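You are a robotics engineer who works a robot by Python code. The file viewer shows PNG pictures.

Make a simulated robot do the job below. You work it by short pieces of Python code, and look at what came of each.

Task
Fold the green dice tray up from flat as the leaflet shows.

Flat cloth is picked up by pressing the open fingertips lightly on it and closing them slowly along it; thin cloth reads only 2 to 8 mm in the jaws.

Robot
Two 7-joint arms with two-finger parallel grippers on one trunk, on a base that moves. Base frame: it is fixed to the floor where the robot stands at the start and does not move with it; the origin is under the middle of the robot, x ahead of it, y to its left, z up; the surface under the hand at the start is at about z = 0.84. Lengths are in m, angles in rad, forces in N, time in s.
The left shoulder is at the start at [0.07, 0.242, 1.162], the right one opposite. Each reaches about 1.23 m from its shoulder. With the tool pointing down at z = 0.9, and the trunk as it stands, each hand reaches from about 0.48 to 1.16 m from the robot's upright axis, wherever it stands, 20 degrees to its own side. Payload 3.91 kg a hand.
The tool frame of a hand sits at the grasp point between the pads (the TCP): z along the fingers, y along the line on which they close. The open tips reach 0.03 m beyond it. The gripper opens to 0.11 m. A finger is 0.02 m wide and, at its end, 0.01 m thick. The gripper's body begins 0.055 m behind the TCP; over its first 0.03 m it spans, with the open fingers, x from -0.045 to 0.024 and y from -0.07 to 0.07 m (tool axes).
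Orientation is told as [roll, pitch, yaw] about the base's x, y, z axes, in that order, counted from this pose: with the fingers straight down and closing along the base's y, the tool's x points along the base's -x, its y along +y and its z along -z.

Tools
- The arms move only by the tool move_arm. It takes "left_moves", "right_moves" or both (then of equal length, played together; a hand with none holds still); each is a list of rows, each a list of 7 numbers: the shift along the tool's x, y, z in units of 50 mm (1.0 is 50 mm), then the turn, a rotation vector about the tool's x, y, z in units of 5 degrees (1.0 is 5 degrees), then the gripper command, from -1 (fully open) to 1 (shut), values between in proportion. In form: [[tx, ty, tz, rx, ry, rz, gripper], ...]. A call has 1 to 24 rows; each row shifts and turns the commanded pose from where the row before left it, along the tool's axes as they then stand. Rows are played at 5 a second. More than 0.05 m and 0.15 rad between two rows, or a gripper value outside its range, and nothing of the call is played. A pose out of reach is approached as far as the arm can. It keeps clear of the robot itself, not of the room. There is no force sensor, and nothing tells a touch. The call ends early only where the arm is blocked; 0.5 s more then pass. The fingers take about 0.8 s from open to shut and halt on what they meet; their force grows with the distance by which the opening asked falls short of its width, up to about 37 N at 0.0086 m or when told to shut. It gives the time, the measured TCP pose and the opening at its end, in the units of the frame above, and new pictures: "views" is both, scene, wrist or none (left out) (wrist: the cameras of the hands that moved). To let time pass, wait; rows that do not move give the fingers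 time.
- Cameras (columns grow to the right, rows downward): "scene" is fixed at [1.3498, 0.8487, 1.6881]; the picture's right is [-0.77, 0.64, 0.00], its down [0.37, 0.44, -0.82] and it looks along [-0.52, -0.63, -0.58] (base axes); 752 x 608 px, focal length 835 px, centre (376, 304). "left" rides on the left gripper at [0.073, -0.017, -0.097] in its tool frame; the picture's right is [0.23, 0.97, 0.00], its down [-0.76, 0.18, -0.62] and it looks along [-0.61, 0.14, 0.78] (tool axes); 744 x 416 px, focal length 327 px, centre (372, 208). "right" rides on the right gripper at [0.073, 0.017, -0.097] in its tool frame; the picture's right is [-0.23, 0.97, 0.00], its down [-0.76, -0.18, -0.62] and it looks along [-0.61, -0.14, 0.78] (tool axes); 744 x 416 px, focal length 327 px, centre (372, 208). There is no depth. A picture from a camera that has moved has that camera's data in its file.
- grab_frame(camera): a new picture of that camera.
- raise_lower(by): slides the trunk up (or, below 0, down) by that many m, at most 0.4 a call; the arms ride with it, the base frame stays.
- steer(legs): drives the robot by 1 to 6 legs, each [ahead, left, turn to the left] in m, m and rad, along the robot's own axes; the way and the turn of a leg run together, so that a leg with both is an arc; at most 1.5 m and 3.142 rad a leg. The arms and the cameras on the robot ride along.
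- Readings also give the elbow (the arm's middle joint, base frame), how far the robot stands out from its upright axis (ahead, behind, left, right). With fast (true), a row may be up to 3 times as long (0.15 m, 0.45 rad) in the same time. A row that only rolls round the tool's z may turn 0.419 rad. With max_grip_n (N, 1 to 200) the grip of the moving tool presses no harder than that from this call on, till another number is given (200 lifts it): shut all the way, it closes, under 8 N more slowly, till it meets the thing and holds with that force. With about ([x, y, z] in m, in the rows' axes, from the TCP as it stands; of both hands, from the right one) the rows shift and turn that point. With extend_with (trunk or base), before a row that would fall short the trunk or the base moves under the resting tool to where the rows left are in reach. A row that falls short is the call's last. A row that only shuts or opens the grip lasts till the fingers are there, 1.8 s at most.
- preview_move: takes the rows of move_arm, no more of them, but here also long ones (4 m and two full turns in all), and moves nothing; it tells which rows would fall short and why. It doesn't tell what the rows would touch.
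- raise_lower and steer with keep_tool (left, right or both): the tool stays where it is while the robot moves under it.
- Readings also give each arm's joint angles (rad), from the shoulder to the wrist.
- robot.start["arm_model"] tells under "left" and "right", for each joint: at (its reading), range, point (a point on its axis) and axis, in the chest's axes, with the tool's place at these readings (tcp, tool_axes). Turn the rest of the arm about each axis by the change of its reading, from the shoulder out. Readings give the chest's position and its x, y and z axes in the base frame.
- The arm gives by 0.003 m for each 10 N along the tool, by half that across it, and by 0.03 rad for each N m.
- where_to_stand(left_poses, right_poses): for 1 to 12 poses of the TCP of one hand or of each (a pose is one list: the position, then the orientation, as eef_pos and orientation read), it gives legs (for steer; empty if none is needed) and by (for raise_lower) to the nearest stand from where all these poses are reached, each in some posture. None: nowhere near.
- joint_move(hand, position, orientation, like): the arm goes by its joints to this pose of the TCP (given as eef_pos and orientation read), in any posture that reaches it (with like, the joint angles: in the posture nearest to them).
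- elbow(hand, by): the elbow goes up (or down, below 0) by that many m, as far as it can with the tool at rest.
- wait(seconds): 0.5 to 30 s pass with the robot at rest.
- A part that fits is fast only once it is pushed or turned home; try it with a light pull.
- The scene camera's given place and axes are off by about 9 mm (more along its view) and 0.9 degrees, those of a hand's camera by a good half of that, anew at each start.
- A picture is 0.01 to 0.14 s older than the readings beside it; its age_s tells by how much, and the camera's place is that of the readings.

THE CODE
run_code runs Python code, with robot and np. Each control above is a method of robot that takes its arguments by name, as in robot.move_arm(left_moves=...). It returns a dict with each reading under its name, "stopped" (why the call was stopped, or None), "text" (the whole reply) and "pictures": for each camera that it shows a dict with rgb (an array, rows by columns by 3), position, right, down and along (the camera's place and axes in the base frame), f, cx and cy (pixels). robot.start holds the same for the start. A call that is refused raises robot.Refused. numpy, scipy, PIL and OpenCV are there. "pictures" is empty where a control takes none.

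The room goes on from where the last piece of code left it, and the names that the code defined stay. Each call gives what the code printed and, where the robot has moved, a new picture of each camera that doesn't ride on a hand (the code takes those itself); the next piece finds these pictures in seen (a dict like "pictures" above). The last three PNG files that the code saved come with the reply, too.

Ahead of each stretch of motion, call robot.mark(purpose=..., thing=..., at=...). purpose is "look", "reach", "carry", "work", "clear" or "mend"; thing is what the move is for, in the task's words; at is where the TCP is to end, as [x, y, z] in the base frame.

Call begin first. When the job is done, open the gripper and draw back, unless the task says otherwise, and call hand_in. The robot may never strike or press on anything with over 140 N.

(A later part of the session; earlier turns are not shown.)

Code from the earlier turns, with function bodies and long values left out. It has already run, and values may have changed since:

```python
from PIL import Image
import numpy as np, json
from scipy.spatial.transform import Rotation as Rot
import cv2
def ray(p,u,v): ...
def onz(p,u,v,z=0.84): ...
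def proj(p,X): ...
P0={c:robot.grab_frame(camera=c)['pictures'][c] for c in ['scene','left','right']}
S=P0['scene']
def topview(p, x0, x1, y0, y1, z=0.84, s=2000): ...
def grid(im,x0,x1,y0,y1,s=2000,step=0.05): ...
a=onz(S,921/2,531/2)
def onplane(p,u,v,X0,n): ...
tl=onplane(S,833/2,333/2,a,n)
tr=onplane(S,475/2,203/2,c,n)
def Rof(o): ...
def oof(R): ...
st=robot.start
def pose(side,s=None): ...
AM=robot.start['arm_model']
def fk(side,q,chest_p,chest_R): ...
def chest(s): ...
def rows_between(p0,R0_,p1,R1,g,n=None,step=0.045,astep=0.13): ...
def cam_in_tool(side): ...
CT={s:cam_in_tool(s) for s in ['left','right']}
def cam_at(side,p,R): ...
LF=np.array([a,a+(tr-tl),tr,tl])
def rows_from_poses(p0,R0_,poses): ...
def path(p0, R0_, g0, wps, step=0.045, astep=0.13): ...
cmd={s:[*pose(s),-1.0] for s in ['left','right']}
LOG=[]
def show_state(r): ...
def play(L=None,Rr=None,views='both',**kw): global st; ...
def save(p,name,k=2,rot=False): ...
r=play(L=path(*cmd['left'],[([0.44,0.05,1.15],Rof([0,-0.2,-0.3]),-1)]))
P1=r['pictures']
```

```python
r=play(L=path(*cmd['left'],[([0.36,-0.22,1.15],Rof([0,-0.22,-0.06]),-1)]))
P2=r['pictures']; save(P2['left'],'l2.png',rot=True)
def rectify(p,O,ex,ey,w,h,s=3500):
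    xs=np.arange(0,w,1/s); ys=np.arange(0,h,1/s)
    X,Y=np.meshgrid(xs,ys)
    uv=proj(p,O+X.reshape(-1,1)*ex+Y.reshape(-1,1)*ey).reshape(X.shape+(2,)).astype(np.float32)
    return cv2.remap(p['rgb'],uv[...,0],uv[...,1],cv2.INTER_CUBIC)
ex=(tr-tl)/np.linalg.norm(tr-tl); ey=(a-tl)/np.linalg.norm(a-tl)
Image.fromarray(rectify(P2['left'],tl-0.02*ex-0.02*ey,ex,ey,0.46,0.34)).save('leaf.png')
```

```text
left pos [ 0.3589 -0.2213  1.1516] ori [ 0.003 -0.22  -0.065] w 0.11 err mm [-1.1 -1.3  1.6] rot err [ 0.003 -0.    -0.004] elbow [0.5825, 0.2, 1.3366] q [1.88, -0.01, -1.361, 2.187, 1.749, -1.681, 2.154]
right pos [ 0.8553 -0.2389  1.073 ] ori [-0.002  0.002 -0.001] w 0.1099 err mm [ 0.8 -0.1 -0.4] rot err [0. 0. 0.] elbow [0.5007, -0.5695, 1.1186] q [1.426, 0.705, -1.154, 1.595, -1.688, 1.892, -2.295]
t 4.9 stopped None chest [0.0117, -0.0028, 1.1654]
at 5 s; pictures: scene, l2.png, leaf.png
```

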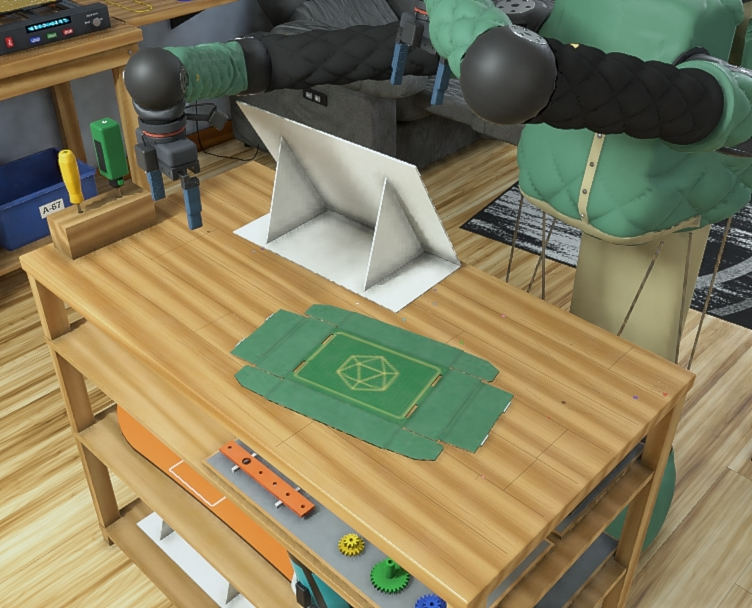

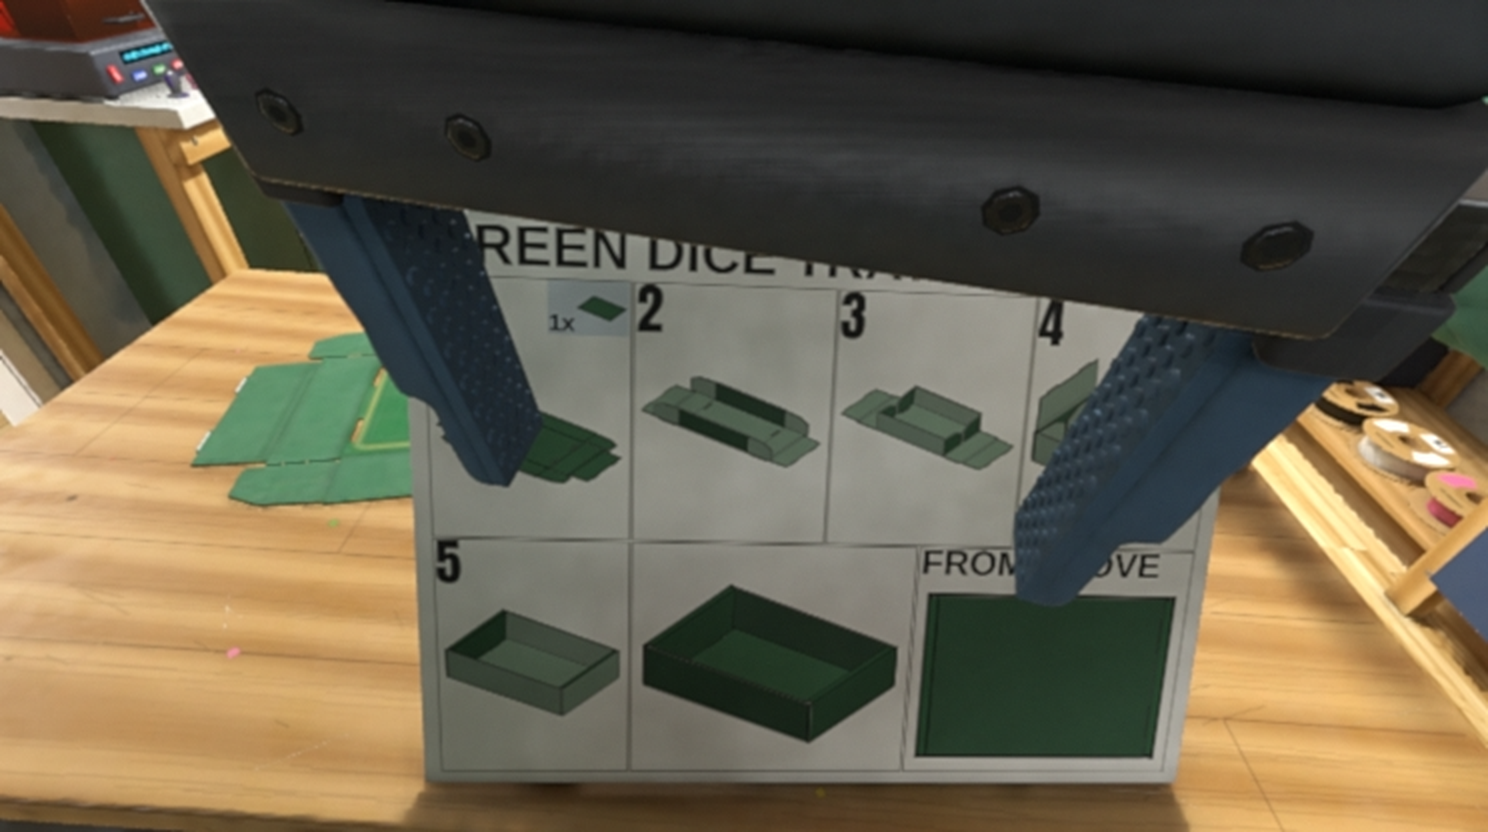

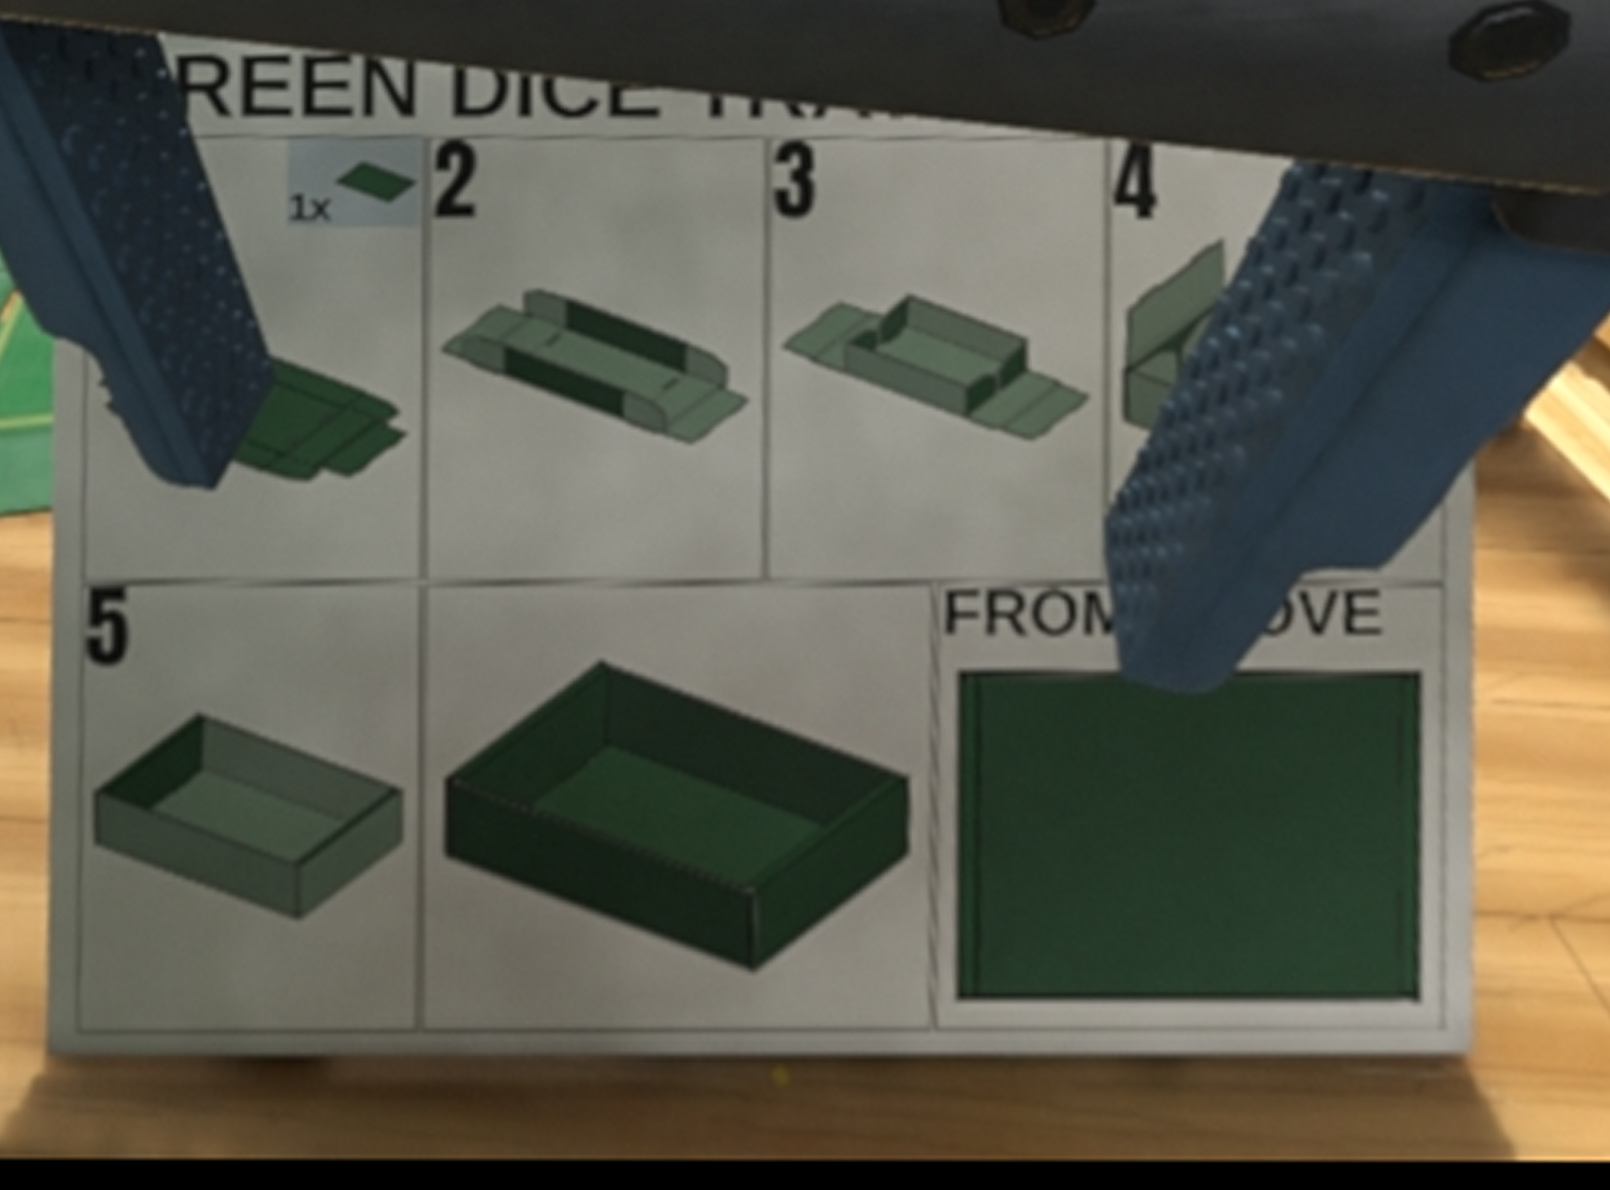

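```python
def avg(cam,n=6):
    ps=[robot.grab_frame(camera=cam)['pictures'][cam] for i in range(n)]
    p=dict(ps[0]); p['rgb']=np.mean([q['rgb'].astype(float) for q in ps],0).round().astype(np.uint8); return p
def zoom(p,u0,v0,u1,v1,k,name,ticks=10,overlay=None,rot=False):
    im=cv2.resize(p['rgb'][v0:v1,u0:u1],None,fx=k,fy=k,interpolation=cv2.INTER_CUBIC)
    im=np.ascontiguousarray(im)
    if overlay is not None:
        for poly,col in overlay:
            uv=proj(p,np.array(poly)); q=((uv-[u0,v0])*k-0.5)
            if len(q)==1: cv2.drawMarker(im,tuple(int(x) for x in q[0].round()),col,cv2.MARKER_CROSS,10,1)
            else: cv2.polylines(im,[(q*16).round().astype(np.int32)],True,col,1,cv2.LINE_AA,4)
    if rot: im=np.ascontiguousarray(im[::-1,::-1])
    Image.fromarray(im).save(name)
SA=avg('scene')
zoom(SA,220,290,530,475,5,'zs.png')
zoom(P1['left'],265,60,565,245,5,'z1.png')
zoom(P2['left'],530,150,660,260,10,'z2.png')
```

```text
at 5 s; pictures: zs.png, z1.png, z2.png
```

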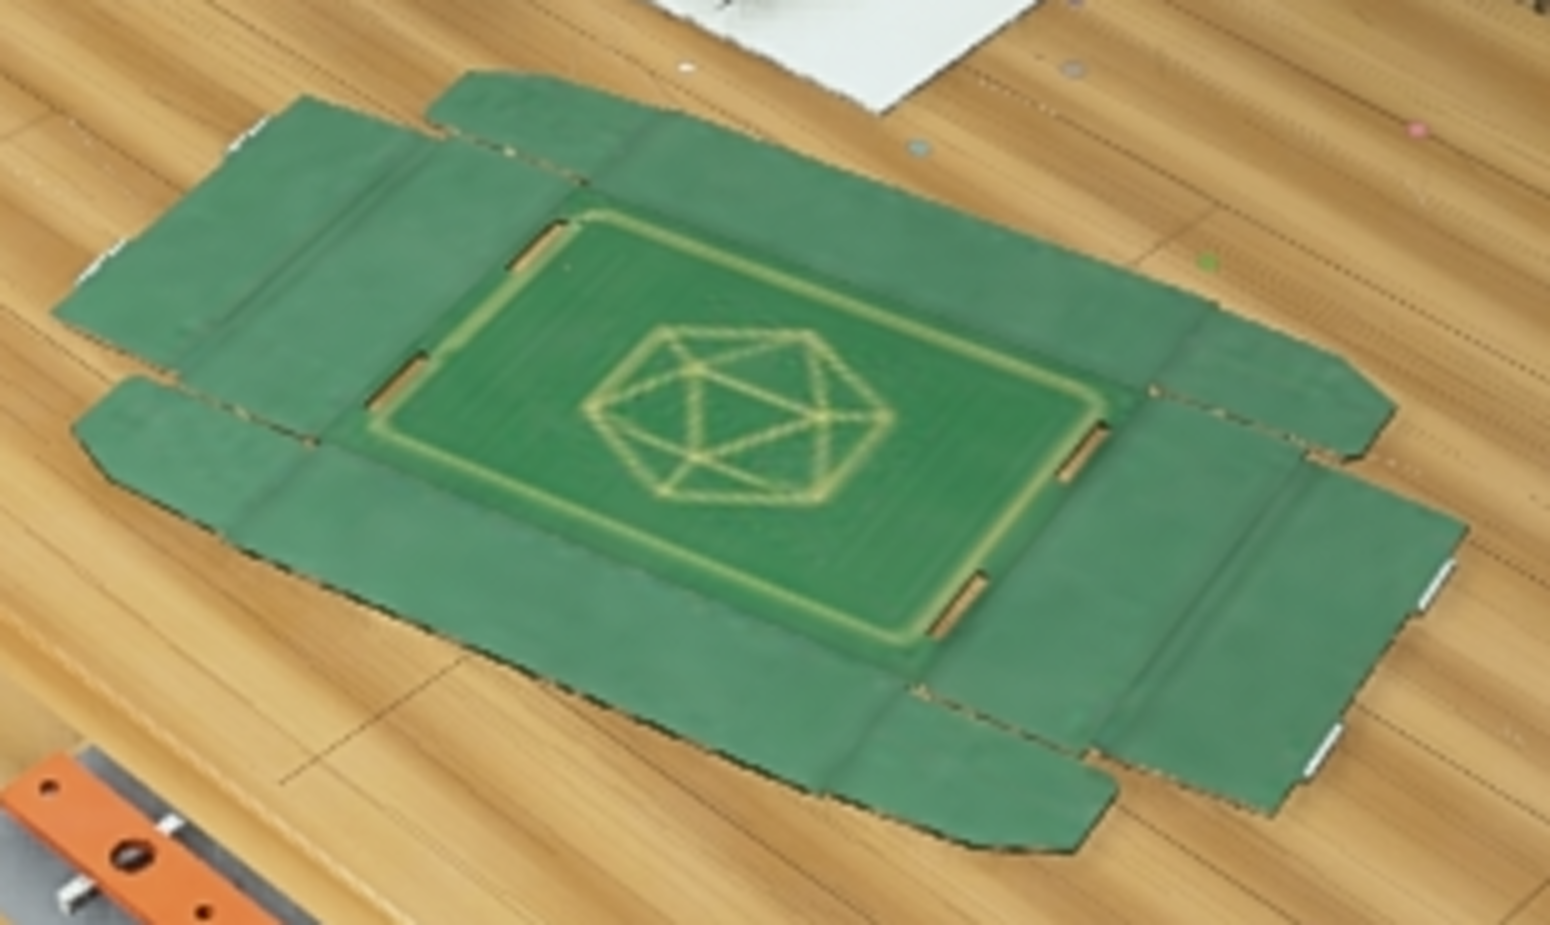

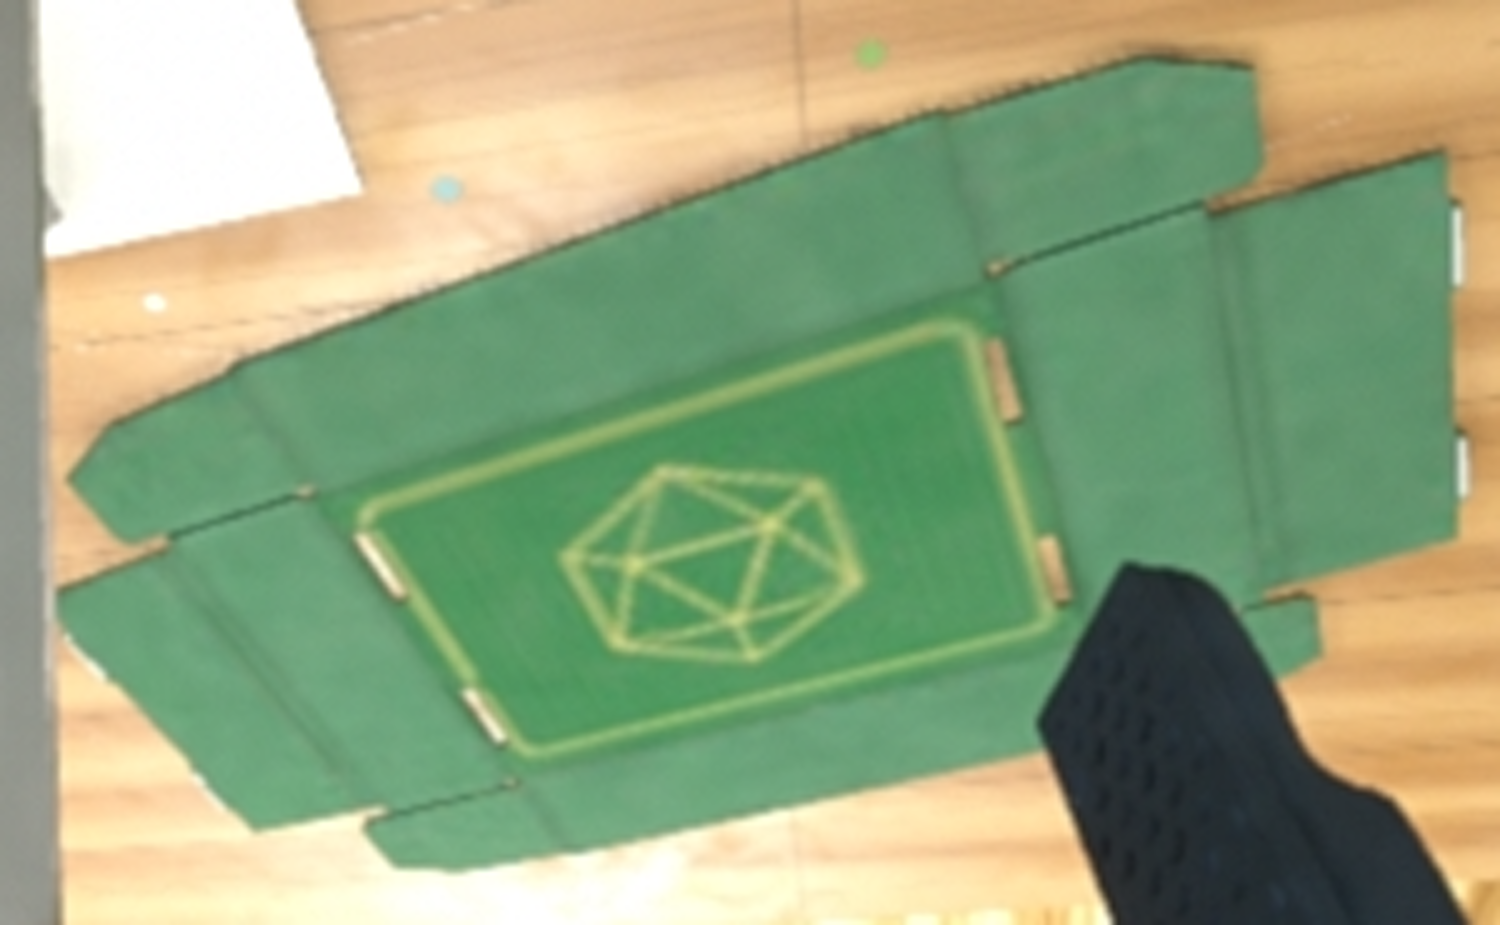

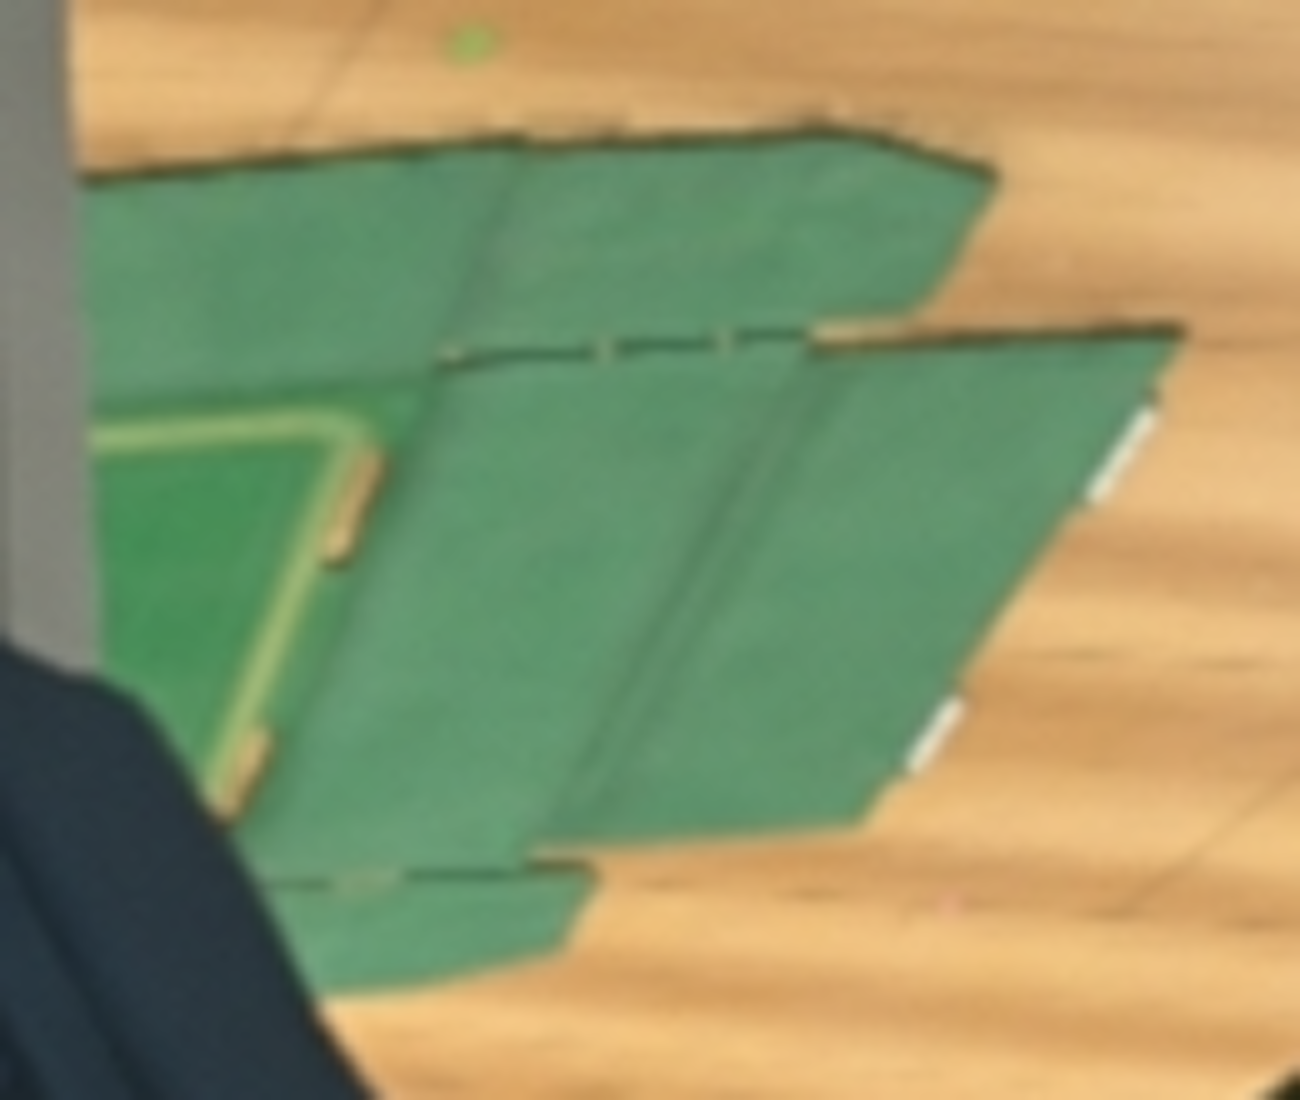

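```python
def finger_polys(p,R,w):
    out=[]
    for sg in (1,-1):
        pts=np.array([[0.01,sg*w/2,0.03],[-0.01,sg*w/2,0.03],[-0.01,sg*(w/2+0.01),0.03],[0.01,sg*(w/2+0.01),0.03]])
        out.append((pts@R.T+p,(255,0,0)))
        pts=np.array([[0.01,sg*w/2,0.03],[-0.01,sg*w/2,0.03],[-0.01,sg*(w/2),-0.055],[0.01,sg*(w/2),-0.055]])
        out.append((pts@R.T+p,(255,255,0)))
    return out
s0=robot.start
ov=finger_polys(*pose('left',s0),0.11)
zoom(P0['left'],60,90,640,340,2.6,'f1.png',overlay=ov)
ov2=finger_polys(*pose('right',s0),0.11)
zoom(P0['scene'],500,230,660,380,7,'f2.png',overlay=ov)
zoom(P0['scene'],120,130,240,250,8,'f3.png',overlay=ov2)
```

```text
at 5 s; pictures: f1.png, f2.png, f3.png
```

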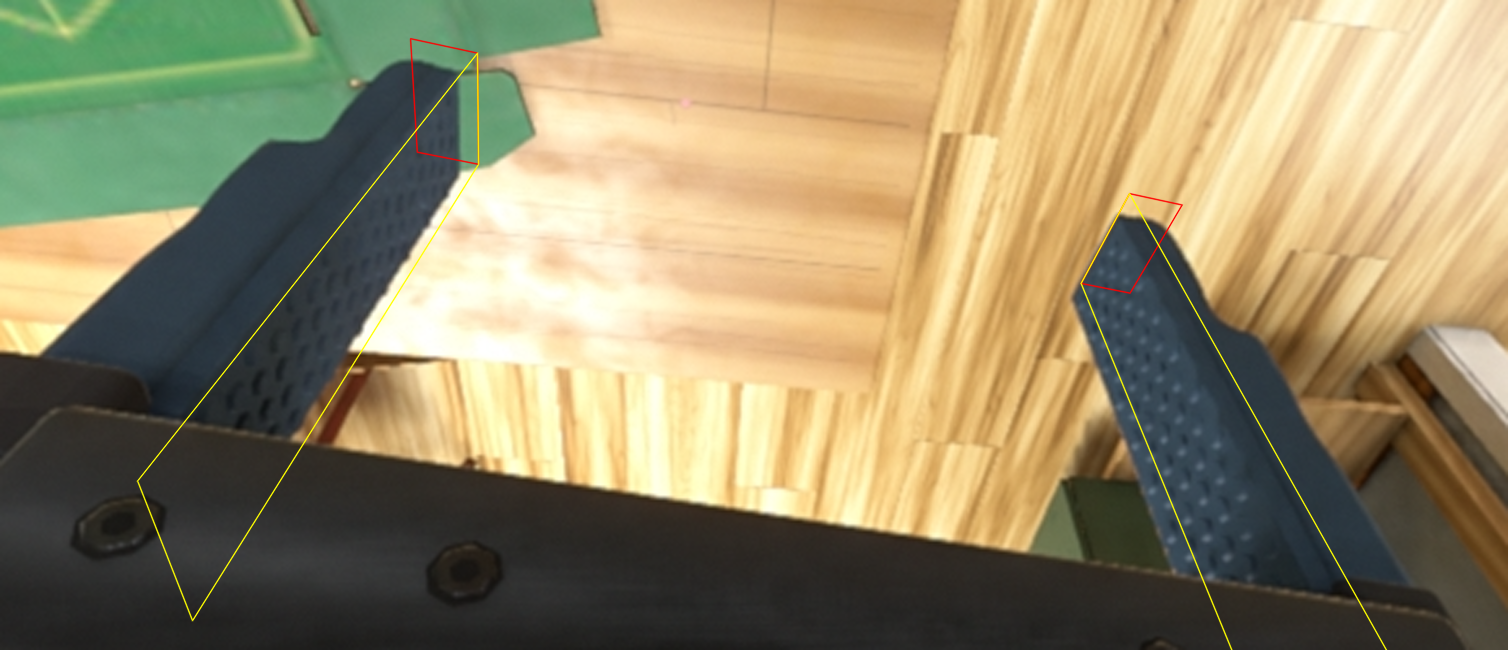

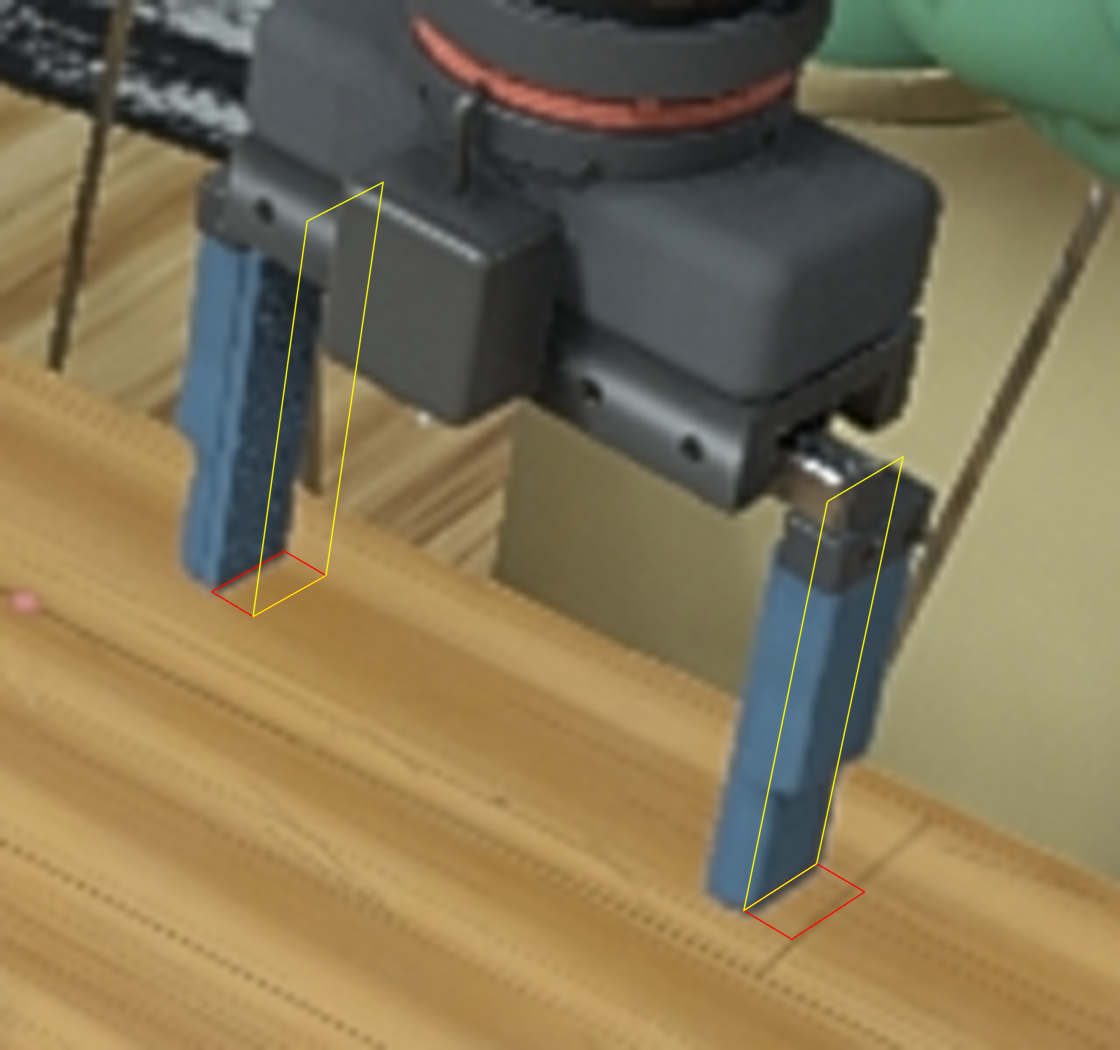

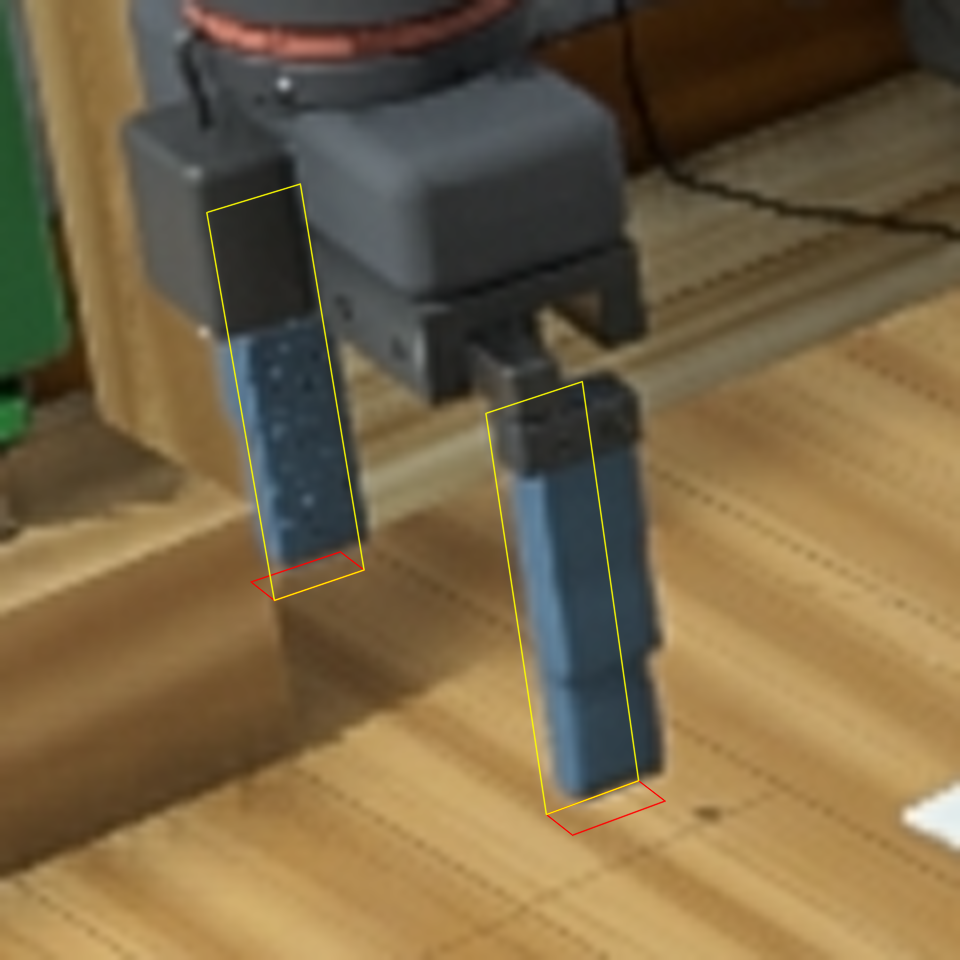

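```python
from scipy.optimize import least_squares
def Z(d,u0,v0,k): return {n:(u0+x/k,v0+y/k) for n,(x,y) in d.items()}
oS=Z(dict(hNR=(665,330),hNL=(812,335),hL=(890,416),hFL=(820,498),hFR=(664,492),hR=(588,408),iNR=(697,370),iL=(822,416),iF=(695,457),
 bNR=(585,182),bNL=(1152,391),bFL=(918,689),bFR=(315,442),wNR=(675,110),wNL=(1217,303),wFL=(820,796),wFR=(222,535),
 eNRo=(470,71),eNRi=(424,110),eNLc=(1340,356),eNLo=(1397,406),eNLi=(1363,455),eFLi=(1119,790),eFLo=(1077,851),eFRi=(125,378),eFRo=(72,429),
 RN=(303,95),RF=(52,314),LN=(1468,526),LF=(1273,816),LoN=(1308,453),LoF=(1090,755),RoN=(445,133),RoF=(180,378),
 dW=(686,67),dB=(919,148),dG=(1208,262),lf2=(880,113)),220,290,5)
o1=dict(hA=(665,470),hB=(820,485),hC=(860,578),hD=(755,658),hE=(620,645),hF=(565,556),i1=(772,522),i2=(737,620),i3=(633,566))
for n,(x,y) in o1.items(): print(n,onz(P1['left'],265+x/5,60+y/5))
o0=dict(hA=(45,15),hB=(160,57),hC=(222,155),hD=(172,207),hE=(72,172),i1=(143,88),i2=(146,168),i3=(55,102))
for n,(x,y) in o0.items(): print(n,onz(P0['left'],x/2,y/2))
for n in list(oS)[:9]: print(n,onz(S,*oS[n]))
```

```text
hA [0.6791 0.0557 0.84  ]
hB [0.6868 0.1037 0.84  ]
hC [0.7272 0.1192 0.84  ]
hD [0.7646 0.0861 0.84  ]
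hE [0.7569 0.0394 0.84  ]
hF [0.7143 0.0227 0.84  ]
i1 [0.7016 0.0895 0.84  ]
i2 [0.7457 0.0794 0.84  ]
i3 [0.7195 0.0448 0.84  ]
hA [0.6769 0.0554 0.84  ]
hB [0.6837 0.1014 0.84  ]
hC [0.7259 0.1185 0.84  ]
hD [0.7618 0.085  0.84  ]
hE [0.7533 0.0396 0.84  ]
i1 [0.7003 0.0891 0.84  ]
i2 [0.7421 0.0781 0.84  ]
i3 [0.7172 0.0448 0.84  ]
hNR [0.704  0.0129 0.84  ]
hNL [0.6691 0.0452 0.84  ]
hL [0.6763 0.092  0.84  ]
hFL [0.7185 0.1078 0.84  ]
hFR [0.7537 0.075  0.84  ]
hR [0.7471 0.0281 0.84  ]
iNR [0.7088 0.0354 0.84  ]
iL [0.6928 0.0783 0.84  ]
iF [0.736  0.0682 0.84  ]
at 5 s; pictures: none, as the robot has not moved
```

```python
o1=Z(dict(hNL=(665,470),hL=(820,485),hFL=(860,578),hFR=(755,658),hR=(620,645),hNR=(565,556),iL=(772,522),iF=(737,620),iNR=(633,566),
 bNL=(995,268),bNR=(308,492),bFR=(514,782),wNL=(942,110),wNR=(232,372),wFR=(572,852),eNLc=(1150,57),eNLo=(1253,67),eNLi=(1263,172),
 eNRo=(68,480),eNRi=(120,540),eFRi=(362,828),eFRo=(395,866),eFLi=(1316,600),eFLo=(1322,655),LN=(1445,152),LF=(1457,537),RN=(56,594),RF=(255,832),
 LoN=(1208,207),RoN=(168,543),RoF=(385,812),dW=(154,302),dB=(447,188),dG=(871,54),lf2=(363,191)),265,60,5)
o2=Z(dict(bNL=(445,358),wNL=(522,140),eNLc=(840,130),eNLo=(997,177),eNLi=(925,305),LN=(1186,330),LF=(862,824),LoN=(812,335),LoF=(525,862),eFLi=(598,875),eFLo=(562,950),dG=(470,43)),530,150,10)
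o0=Z(dict(hNL=(45,15),hL=(160,57),hFL=(222,155),hFR=(172,207),hR=(72,172),iL=(143,88),iF=(146,168),iNR=(55,102),bFL=(393,244),bFR=(45,287),wFR=(108,354),eFLi=(514,237),eFLo=(531,281),LF=(581,207),LoF=(485,231)),0,0,2)
oR=Z(dict(RF=(1015,67),eFRo=(1131,95),wFR=(1308,36),eFRi=(1120,30)),0,0,2)
VIEWS=[('scene',S,oS),('left',P0['left'],o0),('left',P1['left'],o1),('left',P2['left'],o2),('right',P0['right'],oR)]
# fingertip observations: (cam name, picture, tool pose, tool point, pixel)
FT=[]
pl,Rl=pose('left',s0); pr,Rr_=pose('right',s0)
for tp,px in [((0.01,-0.055),(458,70)),((-0.01,-0.055),(459,177)),((0.01,0.055),(1120,215)),((-0.01,0.055),(1072,297))]:
    FT.append(('left',P0['left'],pl,Rl,tp,(60+px[0]/2.6,90+px[1]/2.6)))
for tp,px in [((0.01,-0.055),(493,359)),((-0.01,-0.055),(525,418)),((0.01,0.055),(962,262)),((-0.01,0.055),(964,340))]:
    FT.append(('right',P0['right'],pr,Rr_,tp,(px[0]/2,px[1]/2)))
for tp,px in [((-0.01,-0.055),(215,592)),((0.01,-0.055),(287,550)),((-0.01,0.065),(745,914)),((-0.01,0.055),(705,890)),((0.01,0.065),(820,867))]:
    FT.append(('scene',S,pl,Rl,tp,(500+px[0]/7,230+px[1]/7)))
for tp,px in [((-0.01,-0.055),(280,570)),((0.01,-0.055),(369,540)),((-0.01,0.065),(575,802)),((0.01,0.065),(664,772))]:
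    FT.append(('scene',S,pr,Rr_,tp,(120+px[0]/8,130+px[1]/8)))
def corr(p,d):
    M=np.stack([p['right'],p['down'],p['along']],1)
    M2=M@Rot.from_rotvec(d[3:6]).as_matrix()
    q=dict(p); q['position']=np.array(p['position'])+M@d[:3]; q['right'],q['down'],q['along']=M2.T; return q
names=sorted({n for _,_,o in VIEWS for n in o if sum(n in oo for _,_,oo in VIEWS)>=2})
flat=[n for n in names if n[0] in 'hib']; dots=['dW','dB','dG']
def unpack(x):
    return {'scene':x[0:6],'left':x[6:12],'right':x[12:18]},x[18],x[19],x[20],dict(zip(names,x[21:].reshape(-1,3)))
def res(x):
    D,zb,zt,tipz,X=unpack(x); out=[]
    for c,p,o in VIEWS:
        q=corr(p,D[c])
        for n,uv in o.items():
            if n in X: out+=list((proj(q,X[n])[0]-uv)/0.6)
    for c,p,tp,tR,t,uv in FT:
        out+=list((proj(corr(p,D[c]),tp+tR@np.array([t[0],t[1],tipz]))[0]-uv)/(0.8 if c=='scene' else 1.5))
    out+=list(D['scene']/np.array([.006,.006,.012,.01,.01,.01]))
    for c in ('left','right'): out+=list(D[c]/np.array([.003,.003,.005,.006,.006,.006]))
    out+=[(X[n][2]-zb)/0.0003 for n in flat]+[(X[n][2]-zt)/0.0003 for n in dots]+[(tipz-0.03)/0.001]
    return np.array(out)
x0=np.r_[np.zeros(18),0.842,0.84,0.03,np.concatenate([onz(S,*oS[n]) for n in names])]
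sol=least_squares(res,x0,loss='soft_l1')
D,zb,zt,tipz,X=unpack(sol.x)
print(D,zb,zt,tipz,np.sqrt(np.mean(res(sol.x)**2)))
C=np.mean([X[n] for n in ['bNR','bNL','bFL','bFR']],0)
U=X['bNL']+X['bFL']-X['bNR']-X['bFR']; U[2]=0; U/=np.linalg.norm(U); W=np.array([U[1],-U[0],0])
print(C,U,W,np.degrees(np.arctan2(W[1],W[0])))
for n in names: print(n,(np.array([(X[n]-C)@U,(X[n]-C)@W,X[n][2]-zb])*1000).round(1))
```

```text
{'scene': array([ 0.0102, -0.0053, -0.0121, -0.0094, -0.0058, -0.0027]), 'left': array([ 0.0028, -0.0034,  0.0002, -0.0047, -0.0004, -0.0081]), 'right': array([ 0.0026, -0.0046, -0.0087,  0.0014,  0.0051, -0.0017])} 0.84107425397971 0.8378100738473113 0.029871869993811993 0.687756445045016
[0.7197 0.0738 0.841 ] [-0.3479  0.9375  0.    ] [0.9375 0.3479 0.    ] 20.36135190218314
LF [218.4  71.   -1.4]
LN [218.9 -69.4  -1.7]
LoF [161.8  77.4  -1. ]
LoN [162.5 -75.8  -1.7]
RF [-219.7   69.1   -0.3]
RN [-216.2  -69.6   -1.2]
RoF [-162.5   74.9    1.2]
RoN [-162.9  -77.1    0.1]
bFL [108.   78.6  -0. ]
bFR [-107.5   79.1    0. ]
bNL [107.2 -78.6  -0.2]
bNR [-107.7  -79.1   -0. ]
dB [ -20.6 -156.3   -3.3]
dG [  92.9 -148.9   -3.3]
dW [-114.7 -156.2   -3.2]
eFLi [176.1  83.8  -1.6]
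eFLo [176.7 111.2  -1.4]
eFRi [-176.1   80.5    0. ]
eFRo [-178.   110.6   -0.7]
eNLc [ 152.1 -123.8   -1.7]
eNLi [176.8 -81.8  -0.7]
eNLo [ 177.3 -110.7   -1.8]
eNRi [-176.7  -84.4    0.3]
eNRo [-176.6 -112.2    0.2]
hFL [42.4 21.7 -0. ]
hFR [-1.1 43.9  0.1]
hL [ 41.4 -23.5   0.1]
hNL [  0.2 -45.6   0. ]
hNR [-42.6 -24.5   0. ]
hR [-41.9  21.   -0. ]
iF [-1.2 23.6  0. ]
iL [ 23.6 -12.2  -0. ]
iNR [-23.6 -11.6   0. ]
lf2 [ -41.1 -165.1   -1.6]
wFR [-106.2  128.3   -0.4]
wNL [ 105.3 -128.7   -1.7]
wNR [-103.9 -128.9    0.4]
at 5 s; pictures: none, as the robot has not moved
```

```python
def cal(p,c): return corr(p,D[c])
C0=C.copy();U0=U.copy();W0=W.copy()
ZT=0.839
TR=dict(C=np.array([C[0],C[1],ZT]),psi=np.arctan2(W[1],W[0]))
def TM():
    ps=TR['psi']; return np.array([[-np.sin(ps),np.cos(ps),0],[np.cos(ps),np.sin(ps),0],[0,0,1]]).T   # columns U,W,Z (left-handed)
def T(u,w,z): return TR['C']+TM()@np.array([u,w,z])/1000
def Tinv(p): return TM().T@(np.array(p)-TR['C'])*1000
def RT(yaw,lean_u=0,lean_w=0):
    # yaw relative to tray (deg); lean_*: wrist leans toward +u / +w by that many degrees
    M=TM(); Uv,Wv=M[:,0],M[:,1]; z=np.array([0,0,1.])
    R=Rof([0,0,TR['psi']+np.radians(yaw)])
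    R=Rot.from_rotvec(np.cross(z,Uv)*np.radians(lean_u)).as_matrix()@R
    R=Rot.from_rotvec(np.cross(z,Wv)*np.radians(lean_w)).as_matrix()@R
    return R
def tcp_for(pt,R,off): return pt-R@np.array(off)/1000
# leaflet with calibrated scene camera
Sc=cal(S,'scene')
a=onz(Sc,921/2,531/2,ZT); b=onz(Sc,793/2,624/2,ZT); c=onz(Sc,468/2,464/2,ZT)
e=(b-a)/np.linalg.norm(b-a); n=np.cross(e,[0,0,1])
tl=onplane(Sc,833/2,333/2,a,n); tr=onplane(Sc,475/2,203/2,c,n)
print(a,tl,tr,Tinv(a),Tinv(tl),Tinv(tr))
LP=np.array([a+(tr-tl)*s+(tl-a)*t for s in np.linspace(0,1,43) for t in np.linspace(0,1,31)])
def clearance(side,q,cp,cR):
    p,R,pts,_=fk(side,q,cp,cR); out=[]
    for A,B_,rad in [(pts[1],pts[3],0.065),(pts[3],pts[5],0.055),(pts[5],p-R[:,2]*0.07,0.06)]:
        t=np.clip((LP-A)@(B_-A)/np.sum((B_-A)**2),0,1)
        out.append(np.linalg.norm(LP-(A+t[:,None]*(B_-A)),axis=1).min()-rad)
    return np.array(out)
def ik_follow(side,q,cp,cR,poses):
    q=np.array(q,float); Q=[]
    for (p1,R1,*_) in poses:
        for it in range(20):
            p,R,pts,ax=fk(side,q,cp,cR)
            e=np.r_[p1-p,Rot.from_matrix(R1@R.T).as_rotvec()]
            if np.linalg.norm(e)<1e-5: break
            J=np.r_[np.cross(ax,p-pts).T,ax.T]
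            q=q+J.T@np.linalg.solve(J@J.T+1e-5*np.eye(6),e)
        Q.append(q.copy())
    return np.array(Q)
cp,cR=chest(st)
print('now',clearance('right',st['right_joint angles'],cp,cR))
Rh=RT(-90,lean_u=-25); ph=tcp_for(T(-35,0,2),Rh,[0,0,30])
for by in (0.2,0.3):
    q=np.array(st['right_joint angles'])
    for k in np.linspace(0,by,10): q=ik_follow('right',q,cp+[0,0,k],cR,[cmd['right']])[-1]
    print(by,'after trunk',q,fk('right',q,cp+[0,0,by],cR)[2][3],clearance('right',q,cp+[0,0,by],cR))
    Q=ik_follow('right',q,cp+[0,0,by],cR,path(*cmd['right'],[(ph,Rh,0)]))
    print('  hold',Q[-1],fk('right',Q[-1],cp+[0,0,by],cR)[2][3],clearance('right',Q[-1],cp+[0,0,by],cR))
    Re=RT(-90); Q=ik_follow('right',Q[-1],cp+[0,0,by],cR,path(ph,Rh,0,[(tcp_for(T(-160,-100,15),Re,[0,0,30]),Re,0)]))
    print('  ear',Q[-1],fk('right',Q[-1],cp+[0,0,by],cR)[2][3],clearance('right',Q[-1],cp+[0,0,by],cR))
exl=(tr-tl)/np.linalg.norm(tr-tl); eyl=(a-tl)/np.linalg.norm(a-tl)
P4=np.array([tl+exl*x+eyl*y for x,y in [(0.3,0.0),(0.41,0.0),(0.41,0.15),(0.3,0.15)]])
for pos,ori in [([0.40,-0.08,1.15],[0,-0.25,-0.6]),([0.41,-0.05,1.15],[0,-0.3,-0.8]),([0.39,-0.12,1.15],[0,-0.3,-0.55])]:
    print(proj(cam_at('left',np.array(pos),Rof(ori)),P4).round().tolist())
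```

```text
[ 0.3878 -0.0591  0.839 ] [ 0.5324 -0.0317  1.1006] [ 0.6095 -0.4441  1.0996] [  -9.1097 -357.4663    0.    ] [ -33.6714 -212.3523  261.5639] [-447.2147 -283.5419  260.6178]
now [0.0947 0.0139 0.2133]
0.2 after trunk [ 1.2237  0.7078 -1.245   1.5637 -1.8372  1.6657 -2.3399] [ 0.4826 -0.571   1.2272] [0.1552 0.0856 0.2221]
  hold [ 0.8529  0.4376 -1.1651  1.5613 -1.8536  1.3582 -0.9814] [ 0.46   -0.4437  1.0434] [ 0.0355 -0.0514  0.1732]
  ear [ 0.9158  0.6529 -1.3     1.8391 -2.1024  1.5631 -0.8086] [ 0.4345 -0.5458  1.0967] [ 0.1131 -0.0523  0.0748]
0.3 after trunk [ 1.1339  0.6887 -1.2865  1.5069 -1.9061  1.5512 -2.3663] [ 0.4738 -0.5622  1.2868] [0.1946 0.1236 0.2221]
  hold [ 0.7698  0.3916 -1.1752  1.4196 -1.9098  1.2706 -1.0922] [ 0.4378 -0.42    1.1058] [ 0.0814 -0.0515  0.1732]
  ear [ 0.8142  0.6118 -1.3163  1.713  -2.2025  1.4568 -0.8674] [ 0.4139 -0.5266  1.1525] [ 0.1467 -0.0496  0.0748]
[[232.0, 307.0], [176.0, 320.0], [167.0, 208.0], [217.0, 182.0]]
[[266.0, 305.0], [225.0, 318.0], [208.0, 220.0], [242.0, 192.0]]
[[257.0, 292.0], [195.0, 302.0], [184.0, 188.0], [241.0, 164.0]]
at 5 s; pictures: none, as the robot has not moved
```

```python
def swivel(side,q,cp,cR,dz):
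    q=np.array(q,float); p0,R0_,pts,_=fk(side,q,cp,cR); z1=pts[3][2]+dz
    for it in range(400):
        p,R,pts,ax=fk(side,q,cp,cR)
        if abs(pts[3][2]-z1)<0.002: break
        J=np.r_[np.cross(ax,p-pts).T,ax.T]; nv=np.linalg.svd(J)[2][-1]
        g=(fk(side,q+nv*1e-3,cp,cR)[2][3][2]-pts[3][2])/1e-3
        if abs(g)<0.01: break
        q=ik_follow(side,q+nv*0.01*np.sign(g*(z1-pts[3][2])),cp,cR,[(p0,R0_)])[-1]
    return q
by=0.3; cp2=cp+[0,0,by]
q=np.array(st['right_joint angles'])
for k in np.linspace(0,by,10): q=ik_follow('right',q,cp+[0,0,k],cR,[cmd['right']])[-1]
for dz in (0.15,0.2,0.25):
    q1=swivel('right',q,cp2,cR,dz); print(dz,q1,fk('right',q1,cp2,cR)[2][3])
    cur=cmd['right']; qq=q1
    for nm,Rx,tip in [('hold',Rh,T(-35,0,2)),('ear',RT(-90),T(-160,-100,15)),('earF',RT(-90),T(-160,100,15)),('end',RT(-180),T(-170,0,0)),('end2',RT(-180),T(-90,0,10))]:
        px=tcp_for(tip,Rx,[0,0,30])
        qq=ik_follow('right',qq,cp2,cR,path(*cur,[(px,Rx,0)]))[-1]; cur=(px,Rx,0)
        print('   ',nm,qq.round(2),fk('right',qq,cp2,cR)[2][3],clearance('right',qq,cp2,cR))
```

```text
0.15 [ 1.5338  0.6817 -1.8997  1.5069 -1.581   1.2228 -2.3084] [ 0.512  -0.5601  1.4353]
    hold [ 1.19  0.42 -1.84  1.42 -1.47  0.85 -1.04] [ 0.5405 -0.4319  1.268 ] [0.1157 0.0369 0.1732]
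    ear [ 1.38  0.55 -2.09  1.71 -1.87  1.   -0.63] [ 0.5371 -0.4997  1.3544] [0.2056 0.0344 0.0748]
    earF [ 1.33  0.28 -1.98  1.15 -1.61  1.05 -1.  ] [ 0.5806 -0.365   1.3244] [0.16   0.1181 0.2703]
    end [ 1.32  0.44 -2.    1.44 -1.76  1.03  0.74] [ 0.5545 -0.4463  1.3239] [0.1658 0.0726 0.176 ]
    end2 [ 1.32  0.36 -1.99  1.47 -1.78  1.06  0.87] [ 0.5695 -0.4029  1.3215] [0.159  0.0784 0.1611]
0.2 [ 1.6614  0.6351 -2.1052  1.5069 -1.4591  1.1032 -2.315 ] [ 0.5248 -0.5419  1.486 ]
    hold [ 1.33  0.37 -2.06  1.42 -1.28  0.71 -1.08] [ 0.5684 -0.409   1.3243] [0.1622 0.0711 0.1732]
    ear [ 1.58  0.4  -2.4   1.71 -1.71  0.75 -0.56] [ 0.5786 -0.4347  1.4417] [0.2783 0.0556 0.0748]
    earF [ 1.46  0.21 -2.24  1.15 -1.38  0.9  -1.01] [ 0.5992 -0.3316  1.3799] [0.2152 0.1542 0.2703]
    end [ 1.56  0.27 -2.43  1.44 -1.43  0.72  0.75] [ 0.5981 -0.3674  1.4312] [0.2664 0.1212 0.176 ]
    end2 [ 1.57  0.18 -2.42  1.47 -1.45  0.73  0.89] [ 0.6075 -0.3167  1.4382] [0.2739 0.1233 0.1611]
0.25 [ 1.7774  0.5644 -2.3073  1.5069 -1.3177  0.977  -2.342 ] [ 0.5374 -0.513   1.5362]
    hold [ 1.45  0.29 -2.27  1.42 -1.03  0.57 -1.18] [ 0.5906 -0.3728  1.3777] [0.213  0.0972 0.1731]
    ear [ 1.77  0.11 -2.78  1.71 -1.41  0.38 -0.56] [ 0.6064 -0.2913  1.5349] [0.3627 0.0679 0.0748]
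    earF [ 1.56  0.11 -2.5   1.15 -1.09  0.75 -1.09] [ 0.6104 -0.2814  1.4291] [0.2654 0.1802 0.2703]
    end [ 1.72 -0.02 -2.85  1.44 -0.81  0.4   0.47] [ 0.6107 -0.2279  1.5085] [0.3388 0.1426 0.176 ]
    end2 [ 1.74 -0.13 -2.85  1.47 -0.78  0.38  0.57] [ 0.6034 -0.1641  1.522 ] [0.3497 0.1381 0.161 ]
at 5 s; pictures: none, as the robot has not moved
```

```python
for pos,ori in [([0.40,-0.12,1.15],[0,-0.35,-0.75]),([0.42,-0.12,1.14],[0,-0.35,-0.85]),([0.42,-0.10,1.13],[0,-0.3,-0.9])]:
    p1=np.array(pos);R1=Rof(ori)
    print(proj(cam_at('left',p1,R1),P4).round().tolist())
    ps=path(*cmd['left'],[(p1,R1,-1),([0.47,0.08,1.12],Rof([0,-0.15,-1.05]),-1),(T(65,-81,140),RT(-90),-1)])
    print(len(ps),robot.preview_move(left_moves=rows_from_poses(*cmd['left'][:2],ps))['text'])
    Q=ik_follow('left',st['left_joint angles'],cp,cR,ps)
    print(np.min([clearance('left',q,cp,cR) for q in Q],0),Q[-1],min(np.linalg.norm(LP-p[0],axis=1).min() for p in ps))
```

```text
[[304.0, 286.0], [253.0, 298.0], [233.0, 194.0], [277.0, 165.0]]
16 every row is in reach
[0.2626 0.1225 0.0721] [ 1.4462  0.7631 -1.4215  2.1391  1.529  -1.668   0.1517] 0.09995781399345877
[[314.0, 293.0], [267.0, 307.0], [243.0, 202.0], [282.0, 170.0]]
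17 every row is in reach
[0.2611 0.1225 0.0721] [ 1.4583  0.7644 -1.4355  2.1391  1.5335 -1.6585  0.1521] 0.09155088603321594
[[310.0, 319.0], [267.0, 333.0], [243.0, 229.0], [278.0, 197.0]]
17 every row is in reach
[0.2618 0.1225 0.0721] [ 1.4497  0.7635 -1.4255  2.1391  1.5303 -1.6653  0.1518] 0.09317180340803931
at 5 s; pictures: scene
```

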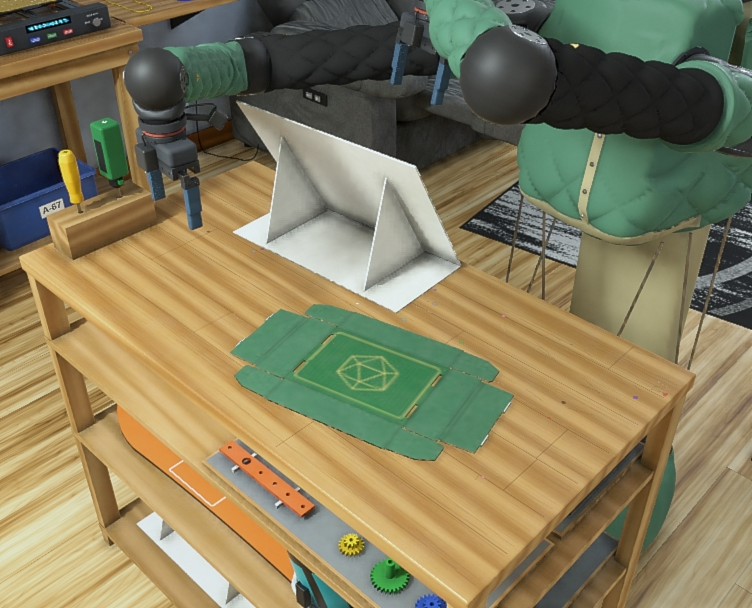

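```python
robot.mark(purpose='reach',thing='near long wall of the dice tray',at=T(65,-81,32).tolist())
r=play(L=path(*cmd['left'],[([0.395,-0.12,1.155],Rof([0,-0.38,-0.85]),-1)]))
P3=r['pictures']; S3=r
Image.fromarray(rectify(cal(P3['left'],'left'),tl-0.02*exl-0.02*eyl,exl,eyl,0.46,0.34,s=3000)).save('leaf2.png')
r=play(L=path(*cmd['left'],[([0.45,0.08,1.13],Rof([0,-0.2,-1.05]),-1),(T(65,-81,130),RT(-90),-1)]))
P4_=r['pictures']; S4=r; save(P4_['left'],'l4.png',rot=True)
```

```text
left pos [ 0.3947 -0.1212  1.1558] ori [ 0.004 -0.378 -0.85 ] w 0.11 err mm [-0.3 -1.2  0.8] rot err [ 0.004 -0.001  0.001] elbow [0.5866, 0.3618, 1.273] q [1.758, 0.284, -1.265, 2.412, 1.581, -1.58, 1.304]
right pos [ 0.854  -0.2399  1.0734] ori [ 0.     0.002 -0.001] w 0.1099 err mm [-0.5 -1.1  0. ] rot err [ 0.002 -0.    -0.   ] elbow [0.5005, -0.5688, 1.1185] q [1.424, 0.71, -1.154, 1.597, -1.688, 1.89, -2.299]
t 7.6 stopped None chest [0.0116, -0.0027, 1.1647]
left pos [0.6181 0.1054 0.972 ] ori [-0.003  0.005 -1.213] w 0.11 err mm [-3.1 -1.2  3. ] rot err [0.004 0.005 0.002] elbow [0.4853, 0.5877, 1.1092] q [1.424, 0.757, -1.398, 2.164, 1.517, -1.693, 0.182]
right pos [ 0.8544 -0.2394  1.073 ] ori [-0.002  0.002 -0.001] w 0.1099 err mm [-0.1 -0.6 -0.4] rot err [0. 0. 0.] elbow [0.4996, -0.572, 1.1155] q [1.422, 0.712, -1.152, 1.599, -1.688, 1.888, -2.299]
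t 11.0 stopped None chest [0.0113, 0.0006, 1.166]
at 11 s; pictures: scene, leaf2.png, l4.png
```

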